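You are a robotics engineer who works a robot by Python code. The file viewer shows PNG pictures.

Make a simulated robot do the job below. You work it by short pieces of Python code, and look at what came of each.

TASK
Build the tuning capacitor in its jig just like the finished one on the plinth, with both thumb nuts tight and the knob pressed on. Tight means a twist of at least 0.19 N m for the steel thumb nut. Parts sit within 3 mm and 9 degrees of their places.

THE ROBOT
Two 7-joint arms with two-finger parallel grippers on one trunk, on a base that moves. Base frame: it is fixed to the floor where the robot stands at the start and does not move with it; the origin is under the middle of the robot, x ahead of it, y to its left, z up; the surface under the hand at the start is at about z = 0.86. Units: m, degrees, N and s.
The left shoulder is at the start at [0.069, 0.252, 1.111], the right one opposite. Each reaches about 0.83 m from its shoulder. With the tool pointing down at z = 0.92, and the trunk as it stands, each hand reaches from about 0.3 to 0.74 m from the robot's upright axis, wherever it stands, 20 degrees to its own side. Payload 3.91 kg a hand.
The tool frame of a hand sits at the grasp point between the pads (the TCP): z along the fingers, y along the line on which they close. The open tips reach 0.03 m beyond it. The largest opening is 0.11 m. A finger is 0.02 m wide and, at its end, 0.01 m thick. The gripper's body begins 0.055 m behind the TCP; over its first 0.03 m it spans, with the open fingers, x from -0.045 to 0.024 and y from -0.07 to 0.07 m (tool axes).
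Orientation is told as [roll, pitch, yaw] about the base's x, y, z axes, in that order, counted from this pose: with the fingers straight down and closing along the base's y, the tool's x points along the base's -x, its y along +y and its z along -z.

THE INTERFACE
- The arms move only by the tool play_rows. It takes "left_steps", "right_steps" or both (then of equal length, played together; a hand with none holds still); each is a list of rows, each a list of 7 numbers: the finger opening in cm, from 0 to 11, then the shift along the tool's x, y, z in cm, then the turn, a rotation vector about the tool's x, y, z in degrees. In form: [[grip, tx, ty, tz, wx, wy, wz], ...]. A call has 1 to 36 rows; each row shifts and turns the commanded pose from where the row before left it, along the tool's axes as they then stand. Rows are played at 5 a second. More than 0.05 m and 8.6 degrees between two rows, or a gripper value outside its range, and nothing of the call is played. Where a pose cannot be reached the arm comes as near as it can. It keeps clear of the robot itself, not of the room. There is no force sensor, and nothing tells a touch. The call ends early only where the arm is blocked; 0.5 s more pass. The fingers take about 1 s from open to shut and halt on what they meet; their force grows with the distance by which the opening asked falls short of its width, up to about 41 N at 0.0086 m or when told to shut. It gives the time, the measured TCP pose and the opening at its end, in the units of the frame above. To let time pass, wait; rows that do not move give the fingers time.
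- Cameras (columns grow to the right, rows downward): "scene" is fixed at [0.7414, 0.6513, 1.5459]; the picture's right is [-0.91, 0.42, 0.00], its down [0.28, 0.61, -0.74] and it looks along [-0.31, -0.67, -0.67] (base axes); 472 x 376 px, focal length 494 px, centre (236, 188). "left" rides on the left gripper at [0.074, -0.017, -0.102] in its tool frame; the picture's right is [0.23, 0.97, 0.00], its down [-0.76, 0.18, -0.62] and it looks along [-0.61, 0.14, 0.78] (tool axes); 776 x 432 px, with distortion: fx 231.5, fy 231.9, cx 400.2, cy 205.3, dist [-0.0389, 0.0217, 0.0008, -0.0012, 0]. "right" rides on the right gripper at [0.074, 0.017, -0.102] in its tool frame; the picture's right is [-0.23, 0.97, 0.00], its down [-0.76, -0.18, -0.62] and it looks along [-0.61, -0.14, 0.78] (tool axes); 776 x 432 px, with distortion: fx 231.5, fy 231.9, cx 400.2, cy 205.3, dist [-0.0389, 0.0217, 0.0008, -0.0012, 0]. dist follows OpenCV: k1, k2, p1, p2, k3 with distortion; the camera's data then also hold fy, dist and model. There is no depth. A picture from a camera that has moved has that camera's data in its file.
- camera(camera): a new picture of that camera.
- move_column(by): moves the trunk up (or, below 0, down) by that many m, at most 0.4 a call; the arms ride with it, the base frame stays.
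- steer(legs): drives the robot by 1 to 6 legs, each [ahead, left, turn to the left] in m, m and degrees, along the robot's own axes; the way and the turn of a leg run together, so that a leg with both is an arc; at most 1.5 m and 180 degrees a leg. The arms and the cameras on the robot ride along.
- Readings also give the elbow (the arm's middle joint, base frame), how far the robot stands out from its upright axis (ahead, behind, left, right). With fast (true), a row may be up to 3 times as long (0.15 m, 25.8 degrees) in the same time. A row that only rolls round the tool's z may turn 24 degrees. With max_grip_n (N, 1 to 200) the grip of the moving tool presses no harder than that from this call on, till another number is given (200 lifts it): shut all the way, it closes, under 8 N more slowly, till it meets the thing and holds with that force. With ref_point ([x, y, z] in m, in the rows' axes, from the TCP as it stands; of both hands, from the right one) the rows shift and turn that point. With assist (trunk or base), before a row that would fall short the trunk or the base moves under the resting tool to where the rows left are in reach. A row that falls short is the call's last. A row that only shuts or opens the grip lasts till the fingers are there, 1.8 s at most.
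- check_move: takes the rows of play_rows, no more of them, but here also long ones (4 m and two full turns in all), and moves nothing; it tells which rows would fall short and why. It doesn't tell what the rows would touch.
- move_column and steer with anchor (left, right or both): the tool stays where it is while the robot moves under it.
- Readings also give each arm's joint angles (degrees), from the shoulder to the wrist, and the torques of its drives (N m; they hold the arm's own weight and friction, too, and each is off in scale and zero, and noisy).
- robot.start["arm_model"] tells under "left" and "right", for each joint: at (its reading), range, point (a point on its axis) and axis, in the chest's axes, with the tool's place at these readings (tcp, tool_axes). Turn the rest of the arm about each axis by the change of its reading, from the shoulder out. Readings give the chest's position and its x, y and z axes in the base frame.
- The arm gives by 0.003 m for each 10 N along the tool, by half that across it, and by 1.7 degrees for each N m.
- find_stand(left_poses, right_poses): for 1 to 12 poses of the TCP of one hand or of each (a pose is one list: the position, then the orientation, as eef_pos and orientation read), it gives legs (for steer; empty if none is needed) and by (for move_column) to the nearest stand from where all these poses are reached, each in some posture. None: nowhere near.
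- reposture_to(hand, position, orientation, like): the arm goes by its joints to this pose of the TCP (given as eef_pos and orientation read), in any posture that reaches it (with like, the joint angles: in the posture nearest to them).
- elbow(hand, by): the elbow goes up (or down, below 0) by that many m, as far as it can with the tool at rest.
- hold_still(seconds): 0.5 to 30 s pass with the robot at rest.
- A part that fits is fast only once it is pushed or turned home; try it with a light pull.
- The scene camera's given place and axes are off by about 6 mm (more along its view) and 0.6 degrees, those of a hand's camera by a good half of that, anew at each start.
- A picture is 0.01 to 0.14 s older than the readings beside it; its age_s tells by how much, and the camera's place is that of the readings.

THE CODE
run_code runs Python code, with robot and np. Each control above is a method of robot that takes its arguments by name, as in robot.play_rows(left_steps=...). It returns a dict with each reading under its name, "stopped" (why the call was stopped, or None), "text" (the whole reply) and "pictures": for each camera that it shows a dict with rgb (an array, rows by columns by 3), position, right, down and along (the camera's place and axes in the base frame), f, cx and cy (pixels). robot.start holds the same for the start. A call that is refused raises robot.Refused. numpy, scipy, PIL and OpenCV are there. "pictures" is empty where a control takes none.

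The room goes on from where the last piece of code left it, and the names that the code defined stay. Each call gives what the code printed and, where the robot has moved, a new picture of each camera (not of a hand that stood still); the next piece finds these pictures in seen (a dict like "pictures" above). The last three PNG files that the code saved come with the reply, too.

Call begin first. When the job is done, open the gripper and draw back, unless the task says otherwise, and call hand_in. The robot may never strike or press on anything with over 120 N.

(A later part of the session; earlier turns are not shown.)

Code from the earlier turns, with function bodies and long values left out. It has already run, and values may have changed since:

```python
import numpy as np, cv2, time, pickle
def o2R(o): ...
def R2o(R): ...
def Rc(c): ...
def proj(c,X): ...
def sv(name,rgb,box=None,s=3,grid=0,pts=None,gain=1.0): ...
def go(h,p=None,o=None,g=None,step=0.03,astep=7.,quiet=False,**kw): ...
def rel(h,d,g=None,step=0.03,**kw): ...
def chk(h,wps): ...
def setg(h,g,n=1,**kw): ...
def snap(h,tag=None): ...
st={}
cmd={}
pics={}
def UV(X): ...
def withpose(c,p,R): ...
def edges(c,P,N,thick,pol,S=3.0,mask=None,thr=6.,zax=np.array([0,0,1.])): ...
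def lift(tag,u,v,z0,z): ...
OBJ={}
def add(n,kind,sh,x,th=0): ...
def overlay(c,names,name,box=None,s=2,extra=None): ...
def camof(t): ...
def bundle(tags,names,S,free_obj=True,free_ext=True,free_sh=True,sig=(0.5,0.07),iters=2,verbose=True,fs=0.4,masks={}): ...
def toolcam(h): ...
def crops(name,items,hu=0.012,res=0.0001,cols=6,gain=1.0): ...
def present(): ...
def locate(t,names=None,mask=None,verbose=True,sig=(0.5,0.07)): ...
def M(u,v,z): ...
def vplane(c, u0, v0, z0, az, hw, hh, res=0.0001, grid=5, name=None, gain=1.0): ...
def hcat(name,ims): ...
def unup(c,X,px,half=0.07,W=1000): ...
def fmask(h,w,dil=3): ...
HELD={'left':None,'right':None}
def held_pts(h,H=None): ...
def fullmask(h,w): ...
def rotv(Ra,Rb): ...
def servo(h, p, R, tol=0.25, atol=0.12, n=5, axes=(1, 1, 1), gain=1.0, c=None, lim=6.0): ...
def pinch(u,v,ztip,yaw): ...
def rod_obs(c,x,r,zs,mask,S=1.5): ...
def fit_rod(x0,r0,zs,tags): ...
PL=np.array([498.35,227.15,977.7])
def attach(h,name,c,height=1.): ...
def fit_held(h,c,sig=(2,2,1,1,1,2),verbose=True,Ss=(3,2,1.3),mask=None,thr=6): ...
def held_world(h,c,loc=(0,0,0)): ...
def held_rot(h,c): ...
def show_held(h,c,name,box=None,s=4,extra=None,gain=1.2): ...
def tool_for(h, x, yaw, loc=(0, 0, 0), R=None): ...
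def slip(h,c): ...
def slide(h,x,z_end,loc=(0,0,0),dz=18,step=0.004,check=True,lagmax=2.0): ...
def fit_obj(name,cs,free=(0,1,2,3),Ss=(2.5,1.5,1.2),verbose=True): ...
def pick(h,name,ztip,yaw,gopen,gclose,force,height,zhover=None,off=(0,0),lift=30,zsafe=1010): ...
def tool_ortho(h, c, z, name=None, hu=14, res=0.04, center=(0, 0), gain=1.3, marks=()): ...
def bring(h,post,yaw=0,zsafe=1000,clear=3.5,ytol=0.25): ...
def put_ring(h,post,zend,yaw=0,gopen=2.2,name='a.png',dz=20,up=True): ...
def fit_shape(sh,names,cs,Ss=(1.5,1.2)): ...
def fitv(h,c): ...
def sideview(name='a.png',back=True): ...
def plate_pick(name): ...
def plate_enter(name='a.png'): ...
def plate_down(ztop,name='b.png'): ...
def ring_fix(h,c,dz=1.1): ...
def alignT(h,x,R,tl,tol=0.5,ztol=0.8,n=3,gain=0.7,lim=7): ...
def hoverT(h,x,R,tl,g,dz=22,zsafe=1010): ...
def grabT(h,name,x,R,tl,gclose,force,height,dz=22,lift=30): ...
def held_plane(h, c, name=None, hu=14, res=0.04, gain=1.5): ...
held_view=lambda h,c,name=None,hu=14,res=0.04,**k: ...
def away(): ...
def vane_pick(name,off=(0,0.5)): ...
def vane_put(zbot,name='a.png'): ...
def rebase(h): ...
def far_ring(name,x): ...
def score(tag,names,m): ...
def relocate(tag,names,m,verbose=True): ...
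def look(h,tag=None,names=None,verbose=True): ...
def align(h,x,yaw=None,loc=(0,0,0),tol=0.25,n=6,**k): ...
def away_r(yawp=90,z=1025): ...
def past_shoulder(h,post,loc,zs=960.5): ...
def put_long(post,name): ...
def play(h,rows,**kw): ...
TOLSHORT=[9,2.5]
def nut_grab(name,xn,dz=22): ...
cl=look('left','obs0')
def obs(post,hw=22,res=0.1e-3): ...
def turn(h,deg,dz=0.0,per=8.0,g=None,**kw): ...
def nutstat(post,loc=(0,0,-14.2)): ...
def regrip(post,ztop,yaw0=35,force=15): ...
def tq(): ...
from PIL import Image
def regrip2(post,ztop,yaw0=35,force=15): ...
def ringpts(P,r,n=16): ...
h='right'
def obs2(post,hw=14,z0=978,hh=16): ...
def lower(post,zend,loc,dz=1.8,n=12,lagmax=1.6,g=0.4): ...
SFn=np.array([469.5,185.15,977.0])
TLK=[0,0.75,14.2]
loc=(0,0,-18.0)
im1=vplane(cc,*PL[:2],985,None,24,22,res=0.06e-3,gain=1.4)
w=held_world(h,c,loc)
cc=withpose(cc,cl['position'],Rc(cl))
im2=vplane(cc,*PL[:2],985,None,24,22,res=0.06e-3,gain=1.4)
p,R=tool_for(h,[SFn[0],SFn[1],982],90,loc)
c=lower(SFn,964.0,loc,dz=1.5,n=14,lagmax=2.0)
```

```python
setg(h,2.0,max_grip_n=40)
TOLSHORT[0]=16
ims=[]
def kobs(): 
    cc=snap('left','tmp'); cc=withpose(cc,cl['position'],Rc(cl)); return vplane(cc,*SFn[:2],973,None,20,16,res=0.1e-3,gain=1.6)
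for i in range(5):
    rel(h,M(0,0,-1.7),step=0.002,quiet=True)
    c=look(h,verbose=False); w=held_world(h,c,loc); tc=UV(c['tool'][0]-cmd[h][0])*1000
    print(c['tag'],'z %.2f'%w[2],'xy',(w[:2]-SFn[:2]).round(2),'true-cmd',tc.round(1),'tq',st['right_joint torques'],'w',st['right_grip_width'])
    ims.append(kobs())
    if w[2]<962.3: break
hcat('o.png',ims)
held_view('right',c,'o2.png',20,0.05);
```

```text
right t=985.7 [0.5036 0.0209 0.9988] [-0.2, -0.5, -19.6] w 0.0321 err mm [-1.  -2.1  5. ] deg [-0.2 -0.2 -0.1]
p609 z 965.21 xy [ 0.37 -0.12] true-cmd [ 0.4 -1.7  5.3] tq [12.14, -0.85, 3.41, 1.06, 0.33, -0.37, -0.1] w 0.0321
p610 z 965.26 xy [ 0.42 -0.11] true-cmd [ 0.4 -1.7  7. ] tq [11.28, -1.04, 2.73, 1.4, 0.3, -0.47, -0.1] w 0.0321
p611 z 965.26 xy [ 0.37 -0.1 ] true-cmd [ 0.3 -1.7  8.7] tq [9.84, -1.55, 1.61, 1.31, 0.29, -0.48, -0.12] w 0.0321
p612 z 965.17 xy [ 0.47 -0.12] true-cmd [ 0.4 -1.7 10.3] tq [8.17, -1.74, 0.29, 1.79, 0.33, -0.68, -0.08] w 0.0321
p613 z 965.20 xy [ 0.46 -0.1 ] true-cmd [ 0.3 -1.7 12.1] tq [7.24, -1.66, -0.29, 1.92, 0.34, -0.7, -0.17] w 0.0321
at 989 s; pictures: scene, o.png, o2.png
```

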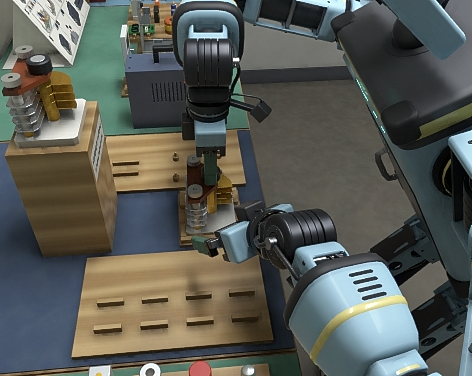

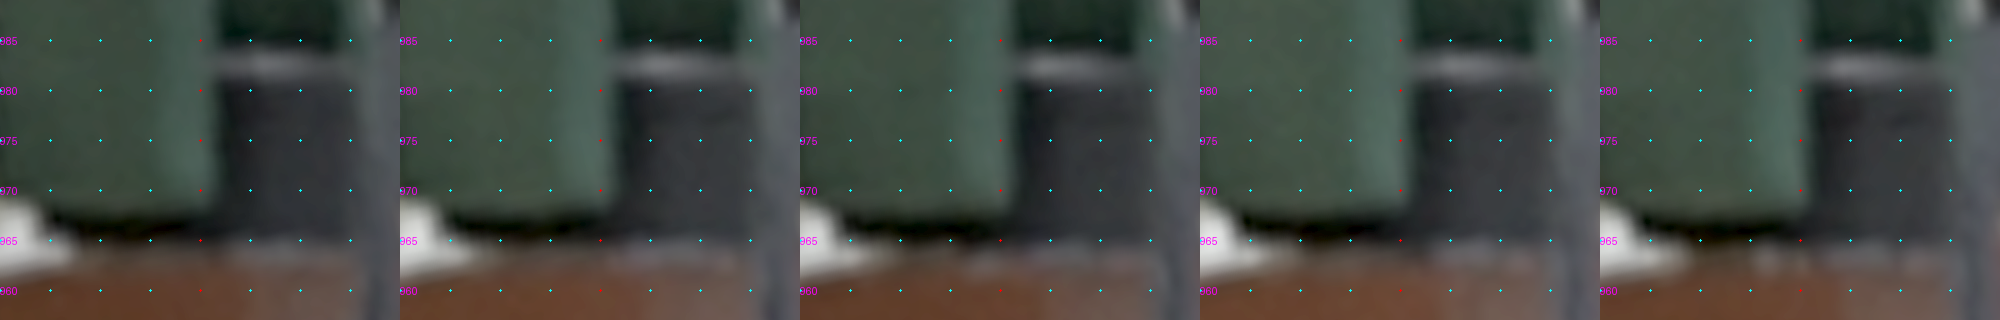

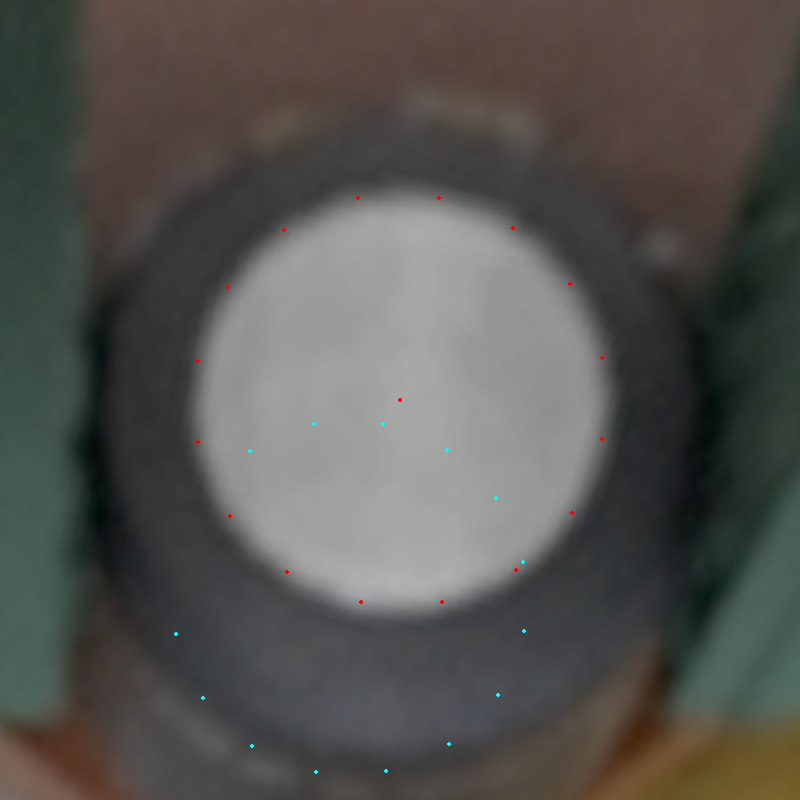

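```python
rel(h,M(0,0,10.5),step=0.004,quiet=True); TOLSHORT[0]=9
ims=[]
def kobs(): 
    cc=snap('left','tmp'); cc=withpose(cc,cl['position'],Rc(cl)); return vplane(cc,*SFn[:2],968,None,20,22,res=0.1e-3,gain=1.6)
for i in range(5):
    c=look(h,verbose=False,names=['lb','rb']); w=held_world(h,c,loc); tc=UV(c['tool'][0]-cmd[h][0])*1000
    print(c['tag'],'z %.2f'%w[2],'xy',(w[:2]-SFn[:2]).round(2),'true-cmd',tc.round(1),'tq',st['right_joint torques'],'w',st['right_grip_width'],'pos',st['right_eef_pos'])
    ims.append(kobs())
    if w[2]>966.6 or i==4: break
    rel(h,M(0,0,1.2),step=0.002,quiet=True)
hcat('o.png',ims)
```

```text
p614 z 964.72 xy [0.51 0.37] true-cmd [ 0.4 -1.2  1.1] tq [15.7, -0.96, 5.78, 1.2, 0.65, -0.01, -0.09] w 0.0321 pos [0.5035, 0.0209, 0.9988]
p615 z 965.06 xy [0.55 0.46] true-cmd [ 0.4 -1.1  0.2] tq [16.9, -1.13, 6.91, 0.77, 0.88, 0.04, -0.14] w 0.0321 pos [0.5036, 0.0209, 0.9992]
p616 z 964.98 xy [0.53 0.46] true-cmd [ 0.4 -1.1 -1.1] tq [17.06, -1.14, 7.0, 0.63, 0.87, 0.06, -0.21] w 0.0321 pos [0.5036, 0.0209, 0.9992]
p617 z 964.92 xy [0.58 0.32] true-cmd [ 0.5 -1.3 -2.3] tq [17.61, -0.13, 8.0, -0.29, 0.36, 0.01, -0.24] w 0.0321 pos [0.5036, 0.0209, 0.9992]
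p618 z 966.03 xy [0.   0.44] true-cmd [-0.  -1.2 -2.4] tq [19.94, 0.23, 9.79, 0.0, 0.38, 0.02, -0.17] w 0.0321 pos [0.5036, 0.021, 0.9993]
at 992 s; pictures: scene, o.png
```

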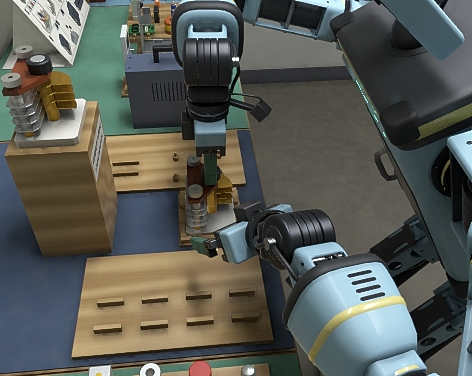

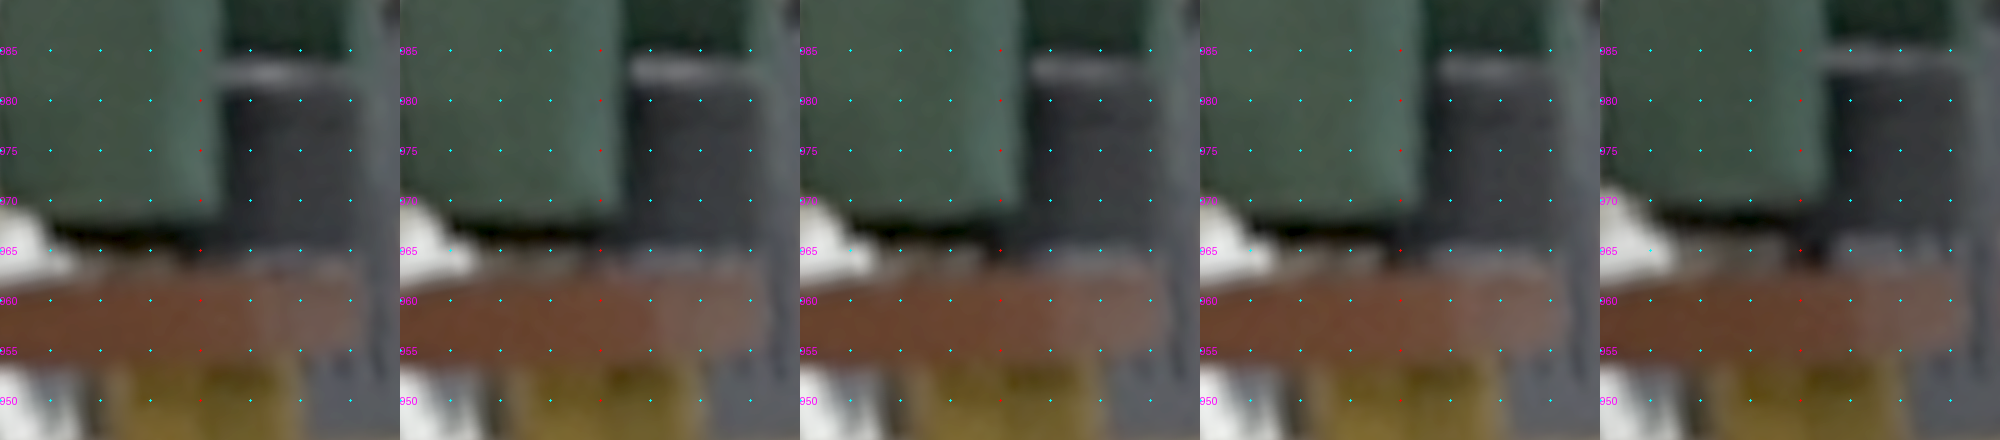

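```python
TOLSHORT[0]=30; TOLSHORT[1]=4
setg(h,0.0,max_grip_n=60)
rel(h,M(0,0,-14),step=0.003,quiet=True)
ims=[]
for i in range(6):
    c=look(h,verbose=False,names=['lb','rb','base']); w=held_world(h,c,loc); tc=UV(c['tool'][0]-cmd[h][0])*1000
    F=(16.9-st['right_joint torques'][0])/0.37
    print(c['tag'],'z %.2f'%w[2],'xy',(w[:2]-SFn[:2]).round(2),'true-cmd',tc.round(1),'F %.0f'%F,'w',st['right_grip_width'],'pos',st['right_eef_pos'],st['right_orientation'],st['stopped'])
    ims.append(kobs())
    if w[2]<964.0 or i==5 or F>50 or st['stopped']: break
    rel(h,M(0,0,-2.0),step=0.002,quiet=True)
hcat('o.png',ims)
held_view('right',c,'o2.png',20,0.05);
```

```text
right t=992.3 [0.5055 0.0218 1.0016] [-0.2, -0.5, -19.6] w 0.0321 err mm [ 0.9 -1.2  1. ] deg [-0.2 -0.2 -0.1]
p619 z 964.40 xy [0.09 0.01] true-cmd [-0.1 -1.6 10. ] F 25 w 0.0321 pos [0.5038, 0.0217, 0.9974] [-0.1, -0.9, -19.7] None
p620 z 964.00 xy [ 0.13 -0.02] true-cmd [-0.1 -1.7 11.6] F 29 w 0.0321 pos [0.5038, 0.0218, 0.9973] [0.0, -1.0, -19.7] None
at 995 s; pictures: scene, right, o.png, o2.png
```

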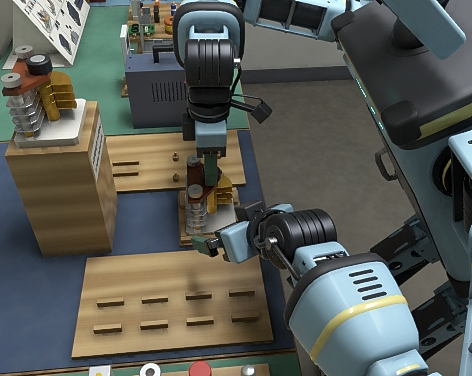

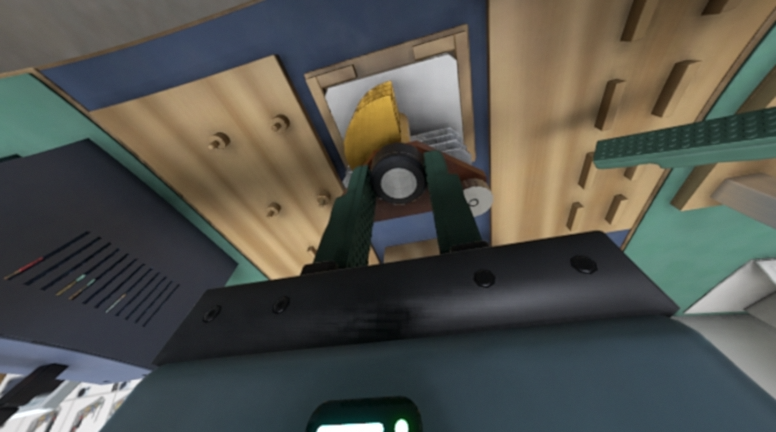

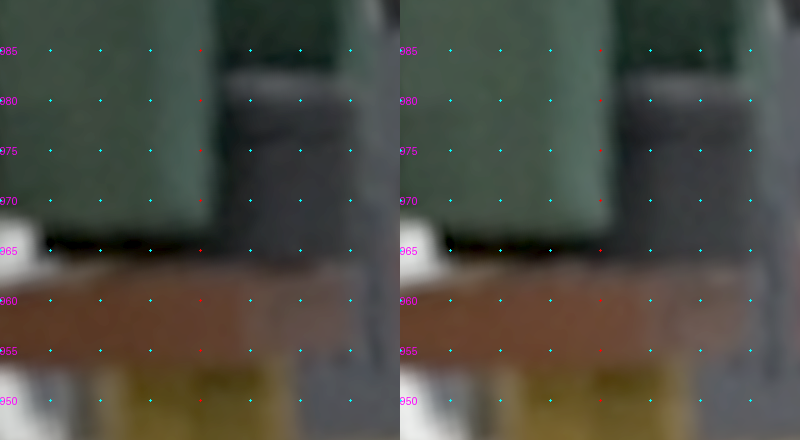

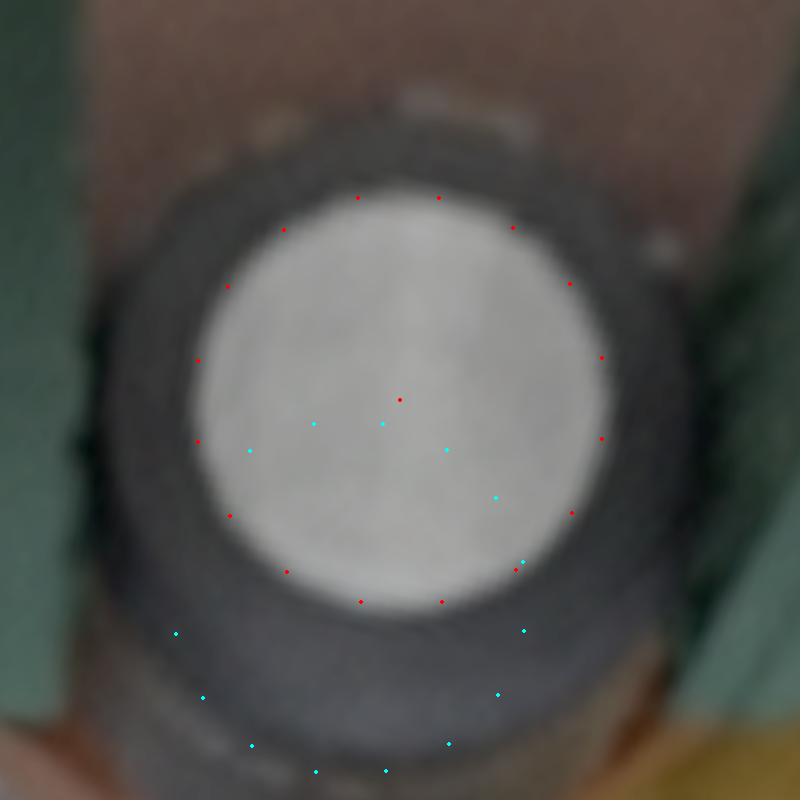

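```python
ims=[]
for i in range(4):
    rel(h,M(0,0,-2.0),step=0.002,quiet=True)
    c=look(h,verbose=False,names=['lb','rb','base']); w=held_world(h,c,loc); tc=UV(c['tool'][0]-cmd[h][0])*1000
    F=(16.9-st['right_joint torques'][0])/0.37
    print(c['tag'],'z %.2f'%w[2],'xy',(w[:2]-SFn[:2]).round(2),'true-cmd',tc.round(1),'F %.0f'%F,'w',st['right_grip_width'],'pos',st['right_eef_pos'],st['right_orientation'],st['stopped'])
    ims.append(kobs())
    if w[2]<962.0 or F>44 or st['stopped']: break
hcat('o.png',ims)
held_view('right',c,'o2.png',20,0.05);
```

```text
p621 z 963.96 xy [-0.04  0.07] true-cmd [-0.3 -1.6 13.5] F 34 w 0.0321 pos [0.5038, 0.0218, 0.9973] [0.0, -1.1, -19.7] None
p622 z 963.89 xy [0.05 0.17] true-cmd [-0.2 -1.5 15.5] F 36 w 0.0321 pos [0.5038, 0.0218, 0.9973] [0.0, -1.0, -19.7] None
p623 z 963.97 xy [0.15 0.21] true-cmd [-0.2 -1.5 17.5] F 42 w 0.0321 pos [0.5038, 0.0219, 0.9972] [0.1, -1.2, -19.7] None
p624 z 960.19 xy [-0.22  0.26] true-cmd [-0.5 -1.4 15.8] F 33 w 0.0325 pos [0.5047, 0.0238, 0.9935] [0.0, -1.0, -19.6] None
at 997 s; pictures: scene, right, o.png, o2.png
```

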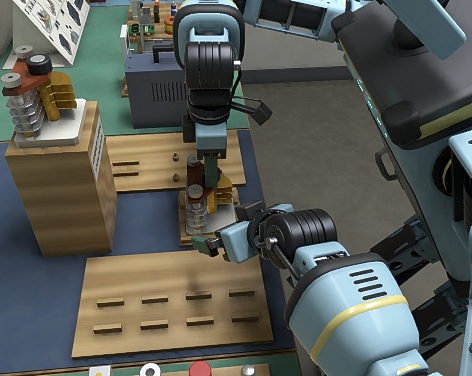

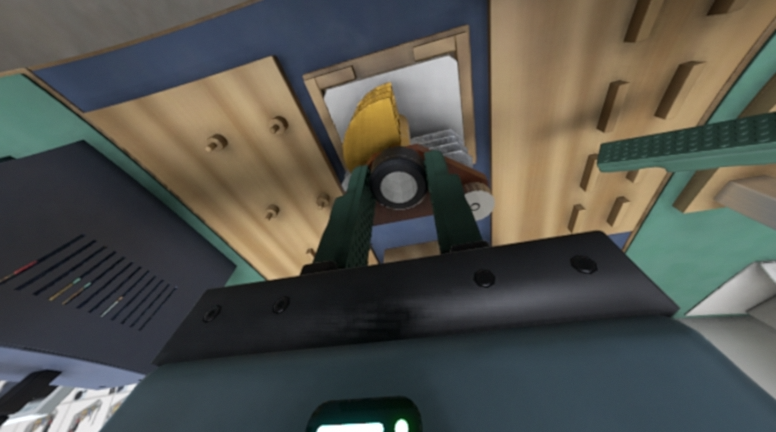

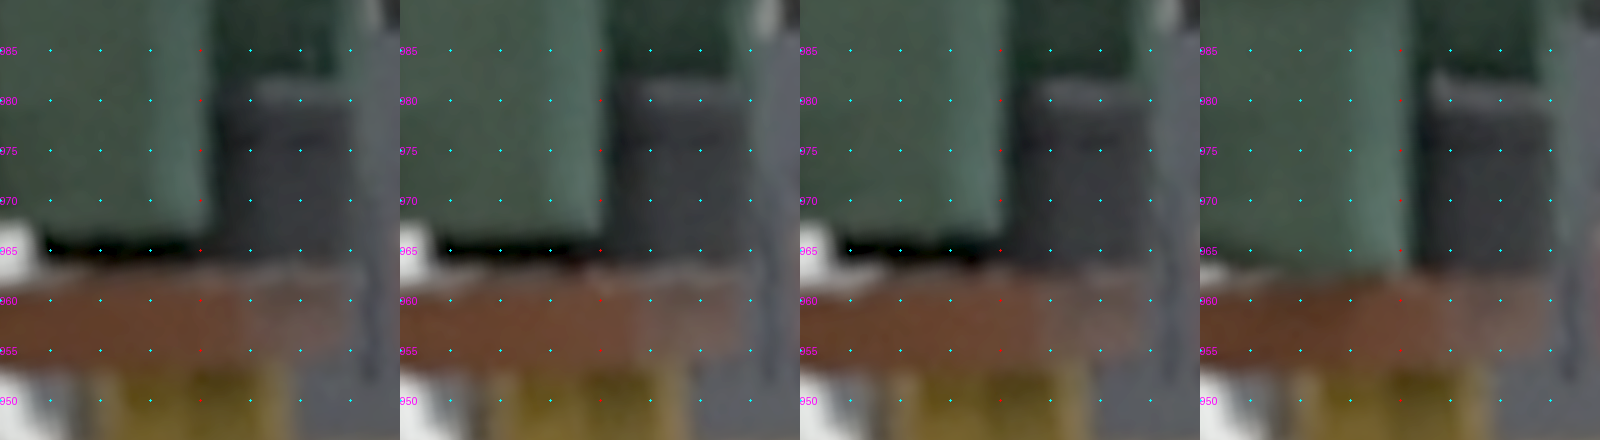

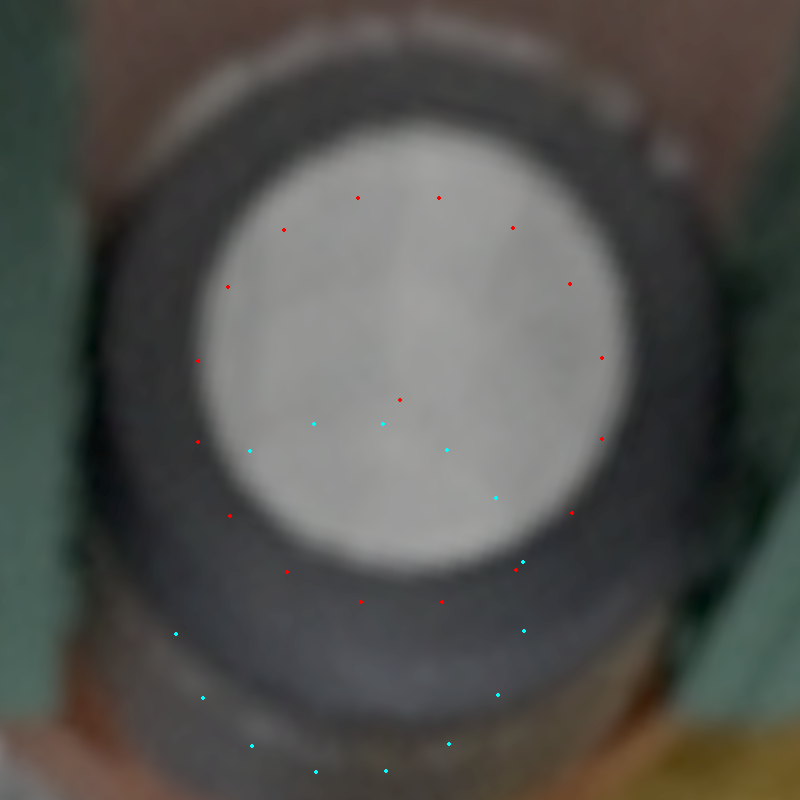

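```python
rel(h,M(0,0,15.5),step=0.004,quiet=True); TOLSHORT[0]=9; TOLSHORT[1]=2.5
HELD[h]['t'][2]-=3.7
ims=[]
z0=None
for i in range(6):
    c=look(h,verbose=False,names=['lb','rb']); w=held_world(h,c,loc); tc=UV(c['tool'][0]-cmd[h][0])*1000
    z0=w[2] if z0 is None else z0
    print(c['tag'],'z %.2f'%w[2],'xy',(w[:2]-SFn[:2]).round(2),'true-cmd',tc.round(1),'tq',st['right_joint torques'],'w',st['right_grip_width'],'pos',st['right_eef_pos'])
    ims.append(kobs())
    if w[2]>z0+1.6 or i==5: break
    rel(h,M(0,0,1.2),step=0.002,quiet=True)
hcat('o.png',ims)
```

```text
p625 z 964.34 xy [-0.49  0.72] true-cmd [-0.4 -0.7  0.7] tq [17.51, -0.82, 7.3, 0.08, 0.44, -0.18, -0.18] w 0.0321 pos [0.5047, 0.0237, 0.9939]
p626 z 964.68 xy [-0.56  0.96] true-cmd [-0.5 -0.5 -0.1] tq [17.58, -0.22, 7.18, 0.14, 0.23, -0.17, -0.16] w 0.0321 pos [0.5036, 0.0229, 0.995]
p627 z 966.46 xy [-0.54  0.02] true-cmd [-0.4 -1.5  0.4] tq [17.67, 0.23, 6.95, -0.44, 0.05, -0.11, -0.14] w 0.0321 pos [0.504, 0.0214, 0.9962]
at 999 s; pictures: scene, o.png
```

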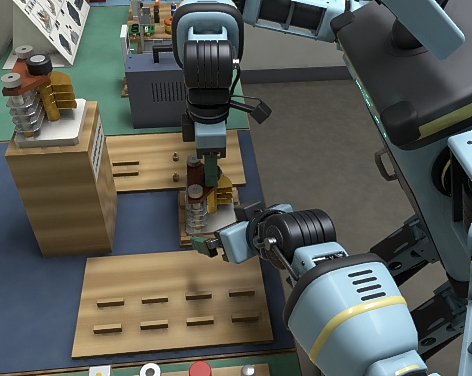

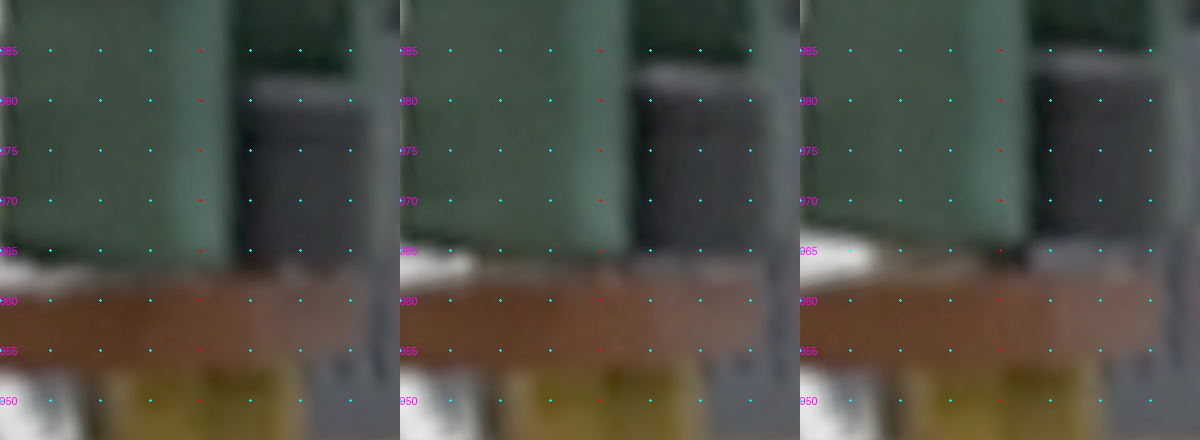

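```python
def kbig(res=0.12e-3): 
    cc=snap('left','tmp'); cc=withpose(cc,cl['position'],Rc(cl)); return vplane(cc,*SFn[:2],935,None,48,58,res=res,gain=1.4,grid=10)
imA=kbig()
rel(h,M(0,0,-4.0),step=0.002,quiet=True)
c=look(h,verbose=False,names=['lb','rb']); w=held_world(h,c,loc); tc=UV(c['tool'][0]-cmd[h][0])*1000
print(c['tag'],'z %.2f'%w[2],'xy',(w[:2]-SFn[:2]).round(2),'true-cmd',tc.round(1),'tq',st['right_joint torques'])
imB=kbig(); hcat('o.png',[imA,imB])
```

```text
p628 z 963.85 xy [-0.38  1.09] true-cmd [-0.3 -0.4  1.8] tq [14.82, 0.49, 5.6, 0.38, -0.12, -0.31, -0.09]
at 1000 s; pictures: scene, o.png
```

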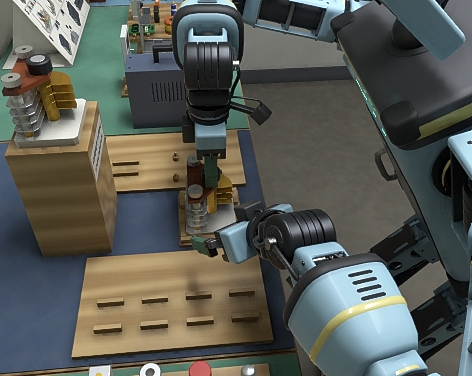

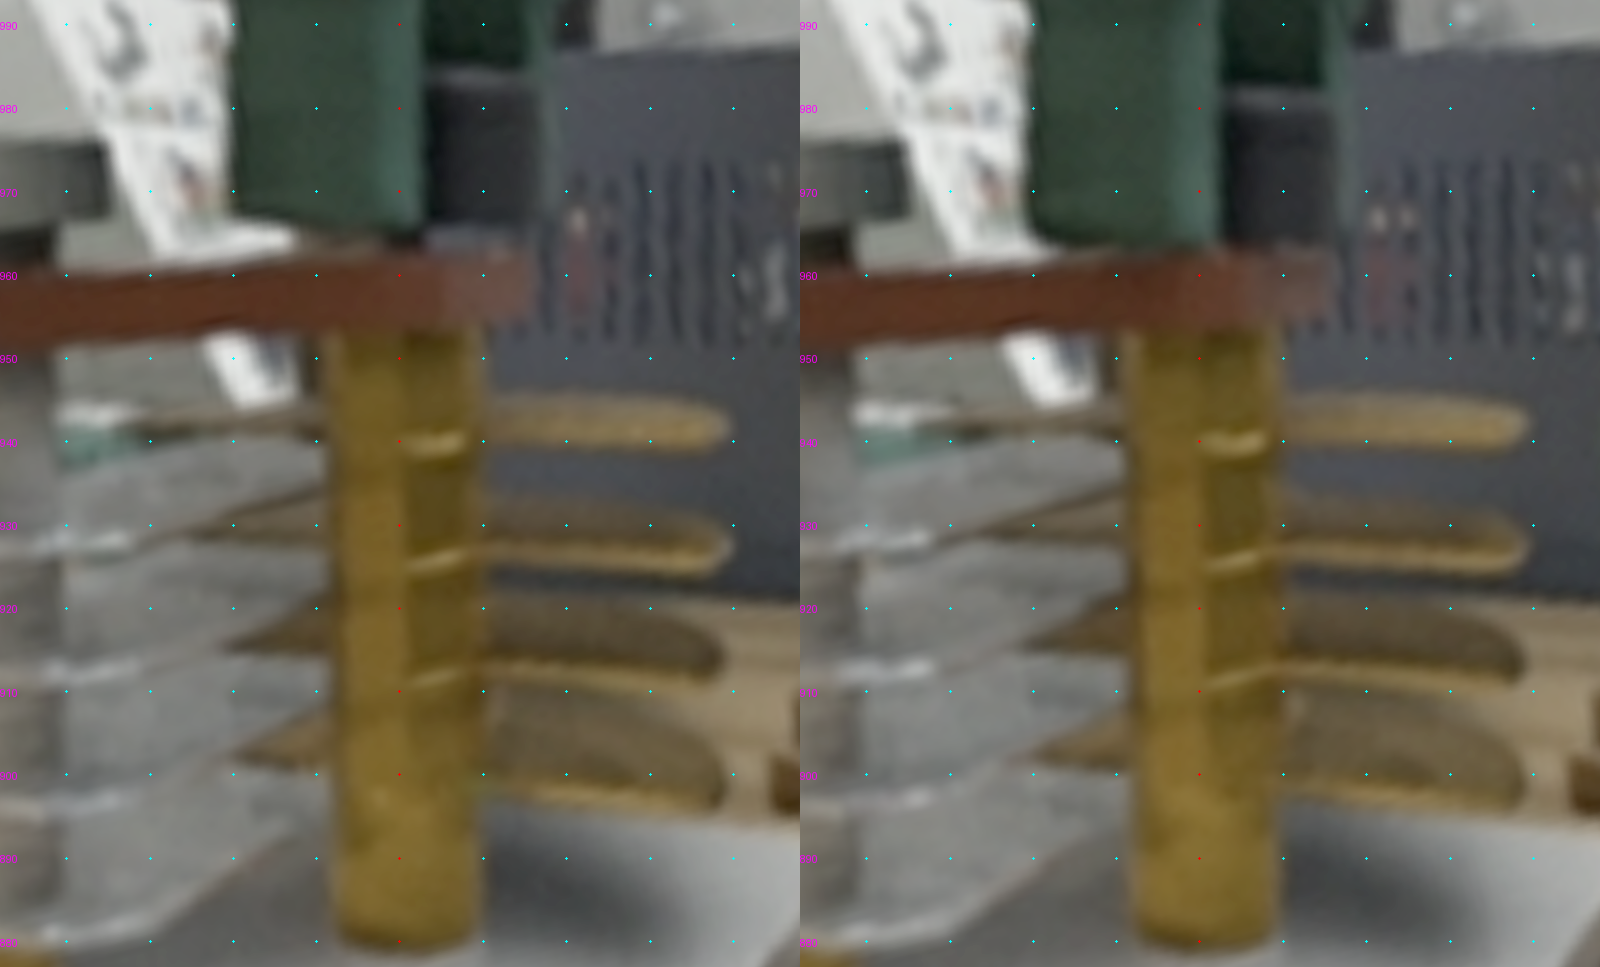

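```python
rel(h,M(0,0,1.0),step=0.002,quiet=True)
HELD[h]=None; setg(h,4.4,max_grip_n=25); rebase(h)
rel(h,M(0,0,30),step=0.006,quiet=True)
c=look(h,names=['lb','rb','base'])
def kmid(res=0.06e-3,hw=24): 
    cc=snap('left','tmp'); cc=withpose(cc,cl['position'],Rc(cl)); return vplane(cc,*SFn[:2],970,None,hw,18,res=res,gain=1.6)
K_free=kmid(); K_free.save('o.png')
sv('o2.png',c['rgb'],(320,90,480,220),7,pts=proj(c,np.vstack([ringpts([*SFn[:2],982],10.3,16),ringpts([*SFn[:2],982],0.01,1)])));
```

```text
right t=1001.3 [0.5023 0.0241 0.9937] [-0.1, 0.0, -19.7] w 0.0441 err mm [-2.3  1.1  2.2] deg [ 0.1  0.2 -0.2]
  (candidates [(50, array([ 0.6, -1.6, -2.2])), (49, array([ 0.6, -1.6, -2. ])), (49, array([ 0.6, -1.5, -2.1]))] )
p630 tool UV [ 468.17  184.52 1021.66] o [ -0.19  -0.05 -19.65] true-cmd [-0.6   0.08 -0.29] dp [-0.13 -1.25  0.36 -0.07 -0.06  0.04] sd [0.16 0.14 0.11]
at 1003 s; pictures: scene, right, o.png, o2.png
```

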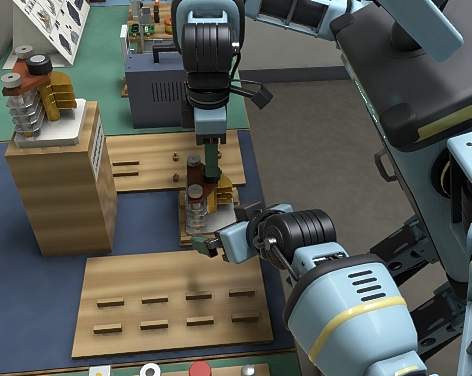

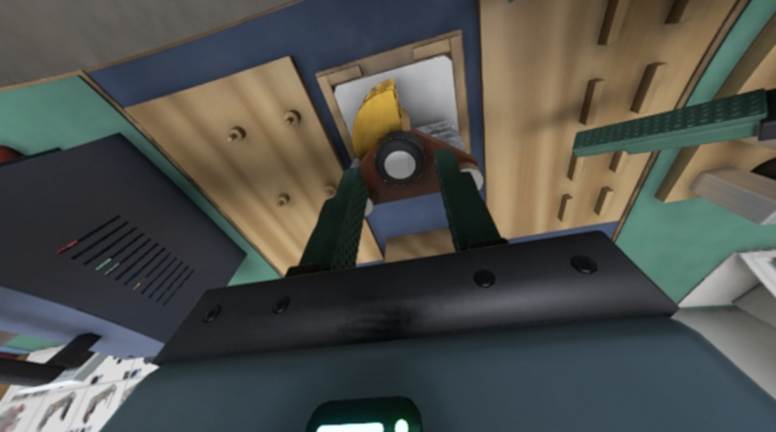

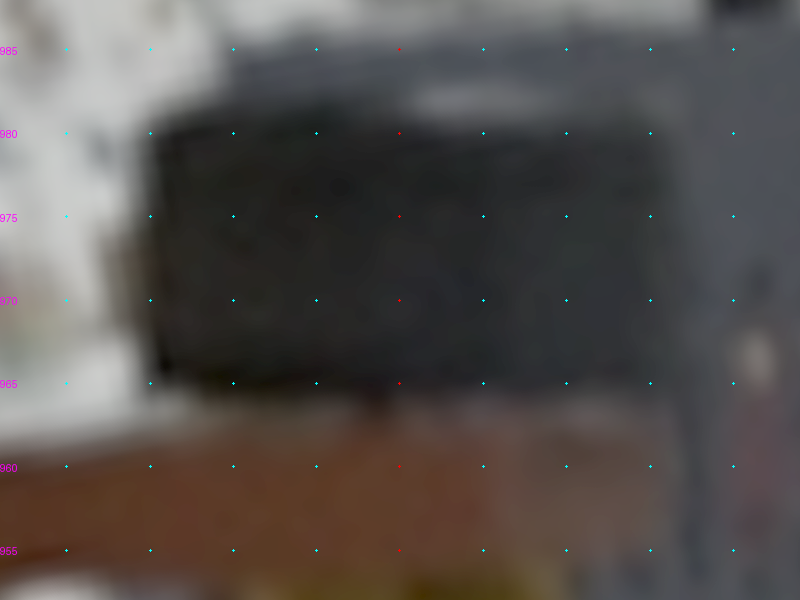

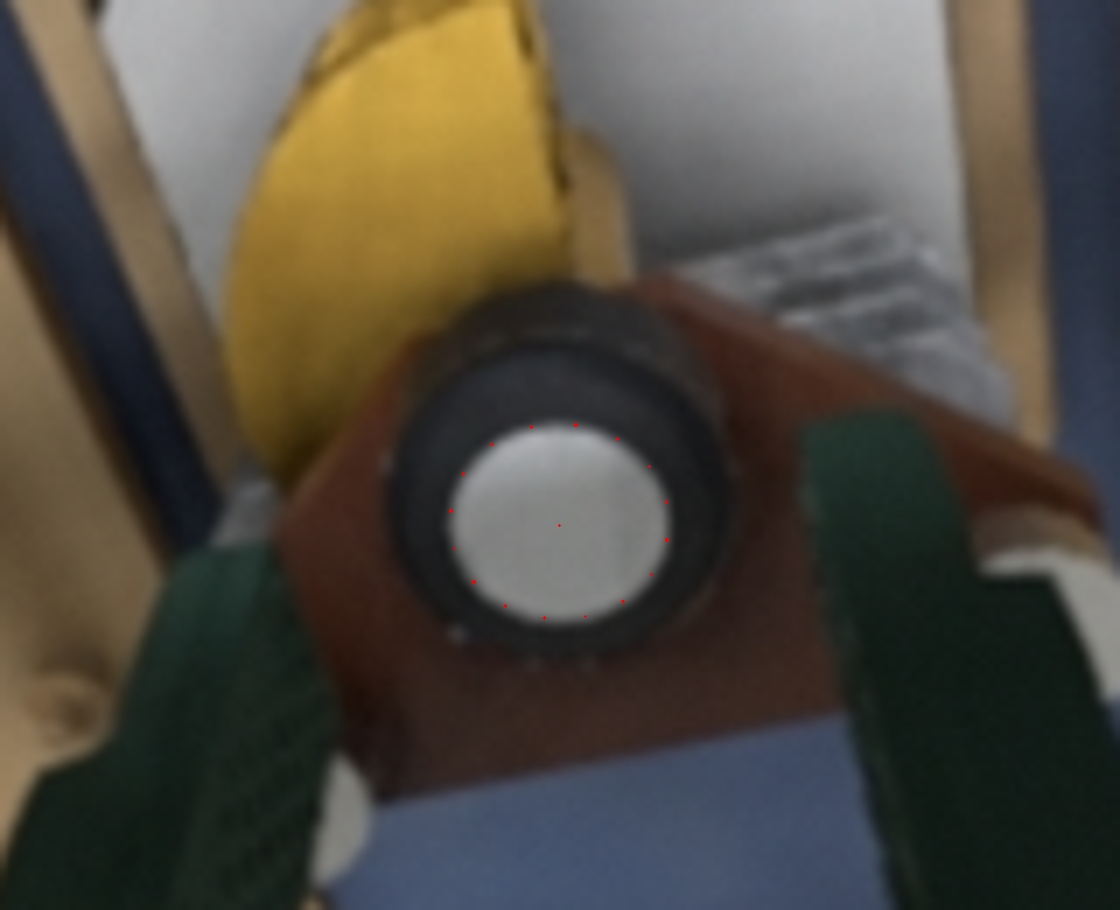

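```python
for t,c_ in pics.items():
    P=UV(np.array(c_['position']))*1000; a_=UV(np.array(c_['along']))
    if P[2]>1130 and a_[2]>-0.6: print(t,P.round(0),a_.round(2))
f=sideview; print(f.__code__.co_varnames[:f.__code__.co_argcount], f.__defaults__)
print([k for k in OBJ])
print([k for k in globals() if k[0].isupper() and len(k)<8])
```

```text
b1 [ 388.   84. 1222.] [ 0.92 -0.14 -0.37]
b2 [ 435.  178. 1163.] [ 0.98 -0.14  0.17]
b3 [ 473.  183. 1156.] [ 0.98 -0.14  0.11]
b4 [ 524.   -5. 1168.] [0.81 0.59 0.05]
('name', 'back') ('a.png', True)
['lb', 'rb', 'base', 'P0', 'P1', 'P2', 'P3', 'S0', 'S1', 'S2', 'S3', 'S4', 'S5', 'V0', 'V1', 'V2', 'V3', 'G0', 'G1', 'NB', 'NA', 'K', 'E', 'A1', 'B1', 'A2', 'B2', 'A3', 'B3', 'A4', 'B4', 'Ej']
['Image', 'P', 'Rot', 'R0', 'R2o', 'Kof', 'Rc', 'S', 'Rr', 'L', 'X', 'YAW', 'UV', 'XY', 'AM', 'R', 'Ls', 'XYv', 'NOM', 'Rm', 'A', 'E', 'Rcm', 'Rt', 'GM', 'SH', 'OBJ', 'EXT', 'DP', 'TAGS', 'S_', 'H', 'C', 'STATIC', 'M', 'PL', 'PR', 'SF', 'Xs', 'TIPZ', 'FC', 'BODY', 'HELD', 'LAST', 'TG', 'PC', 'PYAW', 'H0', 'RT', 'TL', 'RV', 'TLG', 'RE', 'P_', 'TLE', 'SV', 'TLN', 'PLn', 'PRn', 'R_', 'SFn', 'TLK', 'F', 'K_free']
at 1003 s; pictures: none, as the robot has not moved
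```

```python
ims=[]
for t in ['b2','b3','b4']:
    ims.append(Image.fromarray(pics[t]['rgb']))
W=Image.new('RGB',(776*2,432*2))
for i,im in enumerate(ims): W.paste(im,((i%2)*776,(i//2)*432))
W.save('o.png')
```

```text
at 1003 s; pictures: o.png
```

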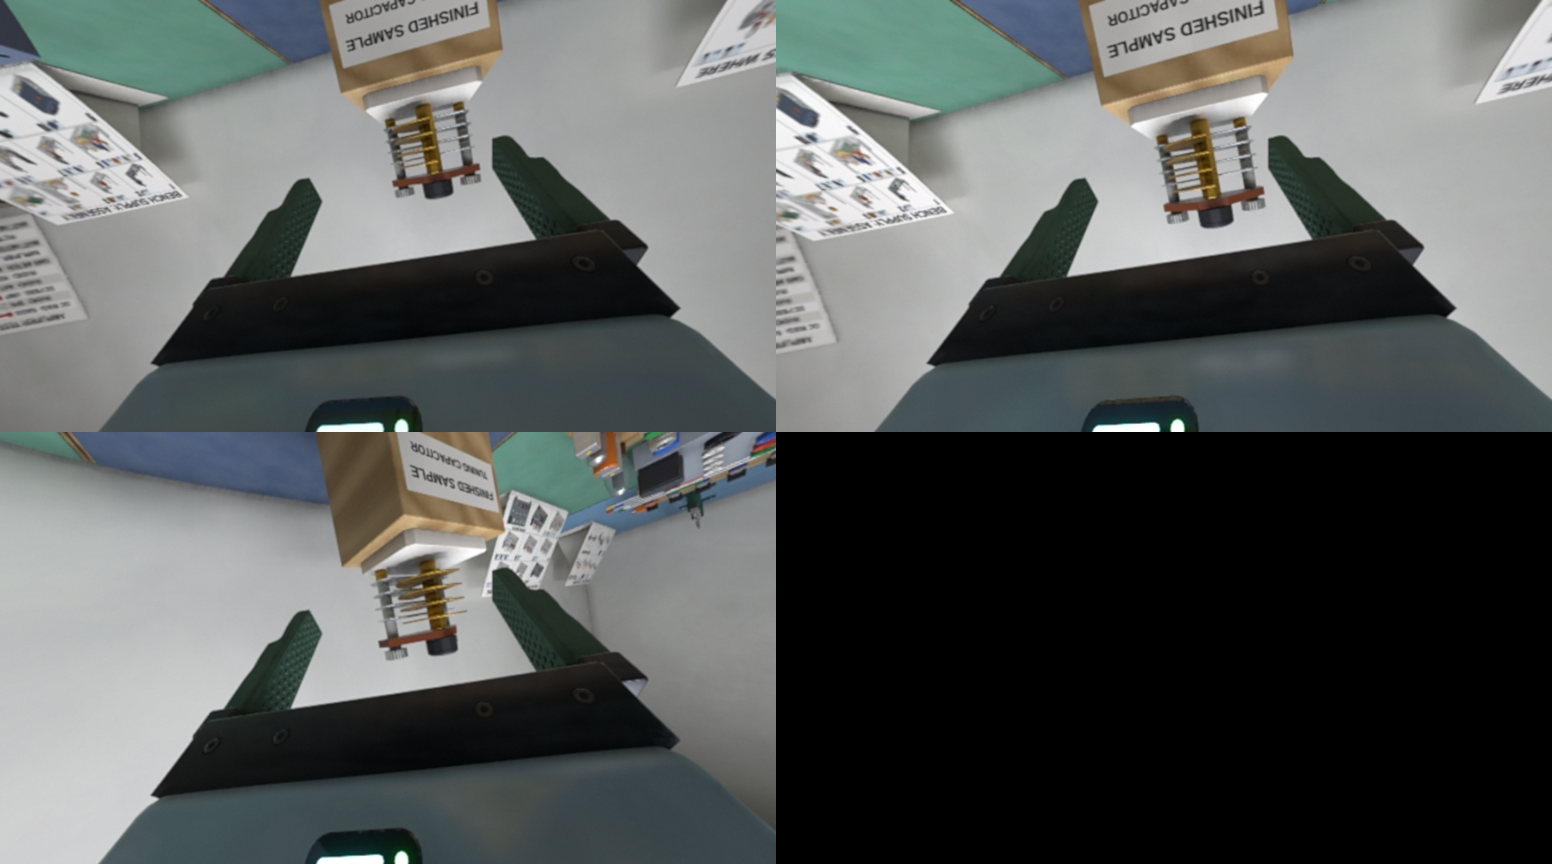

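```python
def ray_(c,px):
    K=np.array([[c['f'],0,c['cx']],[0,c.get('fy',c['f']),c['cy']],[0,0,1]]); p=cv2.undistortPoints(np.array([[px]],float),K,np.array(c['dist'],float))[0,0]
    d=np.array(c['right'])*p[0]+np.array(c['down'])*p[1]+np.array(c['along']); return np.array(c['position']),d/np.linalg.norm(d)
def tri_(L):
    A_=np.zeros((3,3)); b_=np.zeros(3)
    for c_,px in L:
        o,d=ray_(c_,px); Q=np.eye(3)-np.outer(d,d); A_+=Q; b_+=Q@o
    return UV(np.linalg.solve(A_,b_))*1000
KS=tri_([(pics['b3'],(440,216)),(pics['b4'],(442,213)),(pics['b2'],(438,188))]); print(KS)
def campose(camUV,o,hand='right'):
    R=o2R(o); off=np.array([0.074,0.017 if hand=='right' else -0.017,-0.102]); return M(*camUV)-R@off,R
for cam,o in [((KS[0]-195,KS[1]+10,1187),[0,-52,-19]),((KS[0]-185,KS[1]-50,1187),[0,-52,0])]:
    p,R=campose(cam,o); print(UV(p)*1000, UV(p+R@np.array([0,0,0.03]))*1000)
    print(chk(h,[(M(470,150,1100),o2R([0,0,-19])),(M(520,150,1200),o2R([0,-25,-19])),(p,R)])['text'])
```

```text
[ 710.9764  186.469  1198.6931]
[ 641.9125  179.469  1182.5153] [ 665.5528  179.469  1164.0455]
every row is in reach
every row is in reach
[ 650.586   161.396  1182.5153] [ 672.9383  169.0925 1164.0455]
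every row is in reach
every row is in reach
at 1003 s; pictures: scene
```

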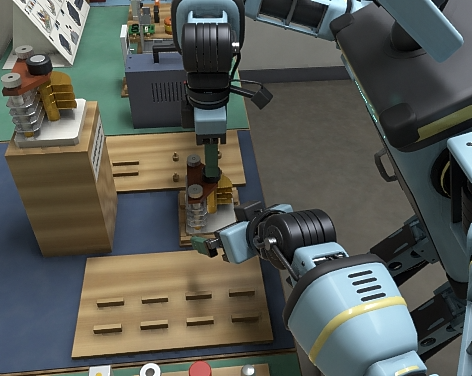

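```python
go(h,M(470,165,1100),-19,g=11.0,quiet=True)
go(h,M(520,170,1200),[0,-25,-19],quiet=True)
p,R=campose((KS[0]-212,KS[1]+12,1188),[0,-52,-19]); go(h,p,R,step=0.02)
cS=snap(h,'samp1'); print(UV(np.array(cS['position']))*1000)
vplane(cS,KS[0],KS[1],1190,None,62,28,res=0.08e-3,gain=1.3,name='o.png');
```

```text
right t=1006.6 [ 0.6481 -0.0299  1.1855] [-0.5, -52.1, -19.0] w 0.11 err mm [-1.8  2.   2. ] deg [-0.3  0.  -0.4]
[ 498.8167  201.3697 1189.1   ]
at 1007 s; pictures: scene, right, o.png
```

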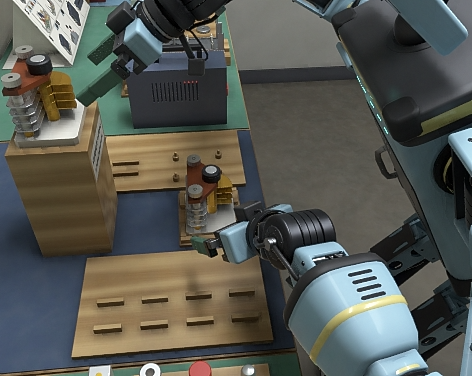

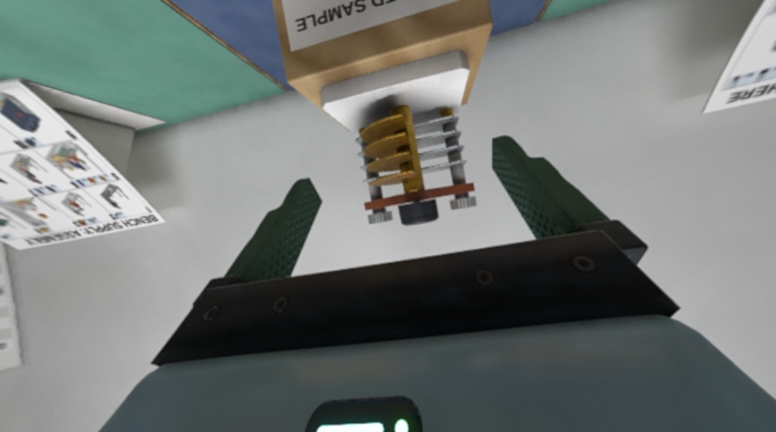

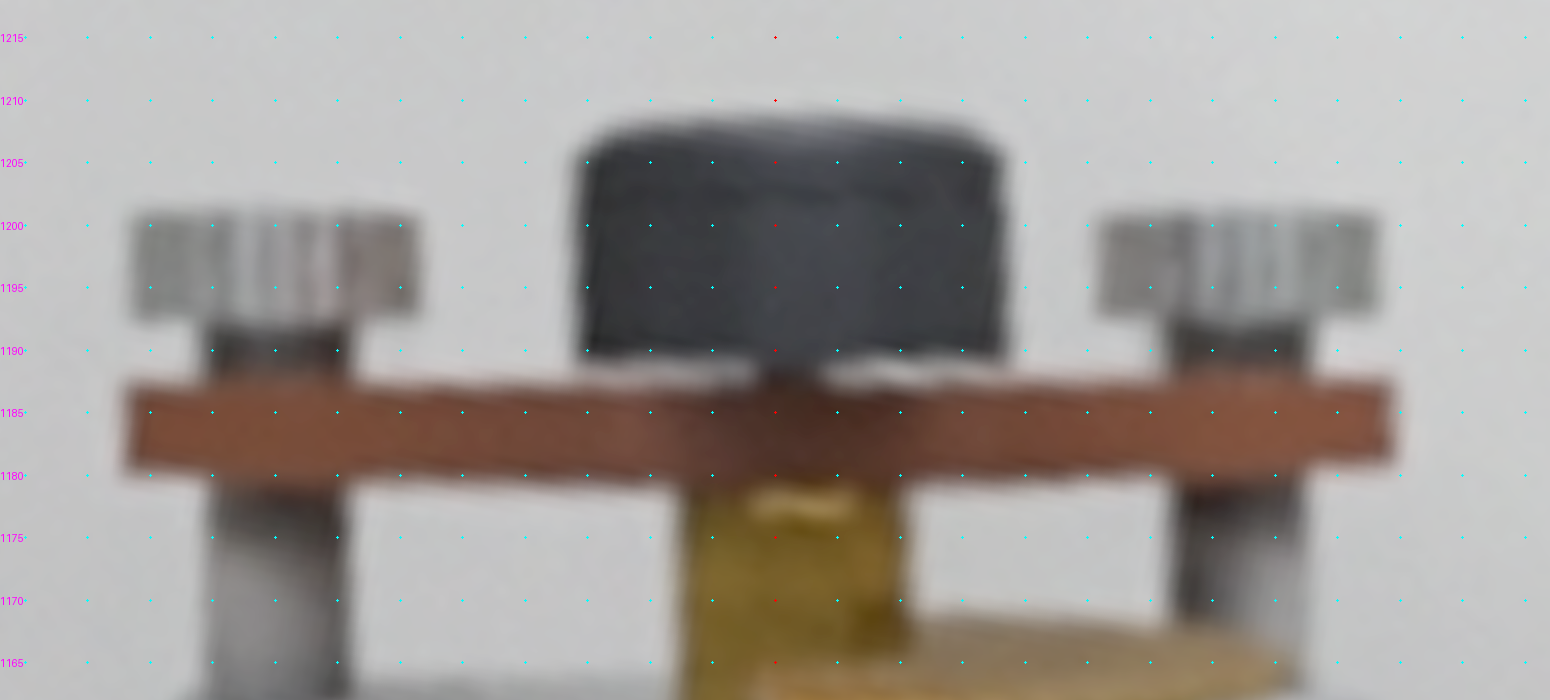

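```python
go(h,M(520,170,1200),[0,-25,-19],quiet=True)
go(h,M(470,175,1100),-19,g=4.4,quiet=True)
R_=o2R([0,0,-19]); KT=np.array([SFn[0],SFn[1],982.5])
def over_knob(dz=24,tl=TLK):
    go(h,M(KT[0],KT[1],KT[2]+dz)-R_@np.array(tl)/1000,R_,step=0.015,quiet=True)
    c=alignT(h,KT+[0,0,dz],R_,tl,tol=0.7,ztol=1.2)
    rel(h,M(0,0,-dz+c['e'][2]*0.7),step=0.005,quiet=True)
    for i in range(10):
        c=look(h,verbose=False); pt,Rt=c['tool']; e=KT-UV(pt+Rt@np.array(tl)/1000)*1000; print('  ',c['tag'],e.round(2))
        assert np.abs(e).max()<5
        if np.hypot(*e[:2])<0.4 and abs(e[2])<0.9: break
        rel(h,M(*(e*0.6)),quiet=True)
    return c
c=over_knob()
def lightpull(N,n=3,d=2.0):
    setg(h,2.6,max_grip_n=N); robot.hold_still(seconds=1.0)
    ims=[kobs()]
    for i in range(n):
        rel(h,M(0,0,d),step=0.002,quiet=True); print(st['right_eef_pos'],st['right_grip_width'],st['right_joint torques']); ims.append(kobs())
    return ims
ims=lightpull(2); hcat('o.png',ims)
```

```text
alignT p632 err [-1.28 -0.3  -0.11] ang [ 0.4   0.05 -0.03]
  alignT p633 err [-0.13 -0.51 -0.32] ang [ 0.42  0.09 -0.03]
   p634 [ 0.95  0.55 -0.11]
   p635 [-0.04  0.41  0.02]
   p636 [-1.2  -0.48  0.18]
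   p637 [-0.29 -0.6   0.18]
   p638 [-0.29 -0.63  0.07]
   p639 [0.92 0.16 0.21]
   p640 [0.91 0.09 0.14]
   p641 [-0.19  0.38  0.04]
   p642 [-0.14 -0.45 -0.49]
   p643 [-0.15  0.8  -0.16]
right t=1018.4 [0.5048 0.023  0.9973] [-0.3, -0.1, -19.0] w 0.0326 err mm [1.4 1.4 0.9] deg [-0.3  0.  -0. ]
[0.5038, 0.0234, 0.9984] 0.0332 [17.75, 0.23, 7.23, 0.5, 0.31, -0.04, -0.1]
[0.5033, 0.0226, 1.0018] 0.0332 [17.54, -0.21, 7.11, -0.2, 0.09, -0.05, -0.13]
[0.5037, 0.0222, 1.0033] 0.0332 [17.8, 0.04, 7.23, -0.61, 0.09, -0.02, -0.16]
at 1022 s; pictures: scene, right, o.png
```

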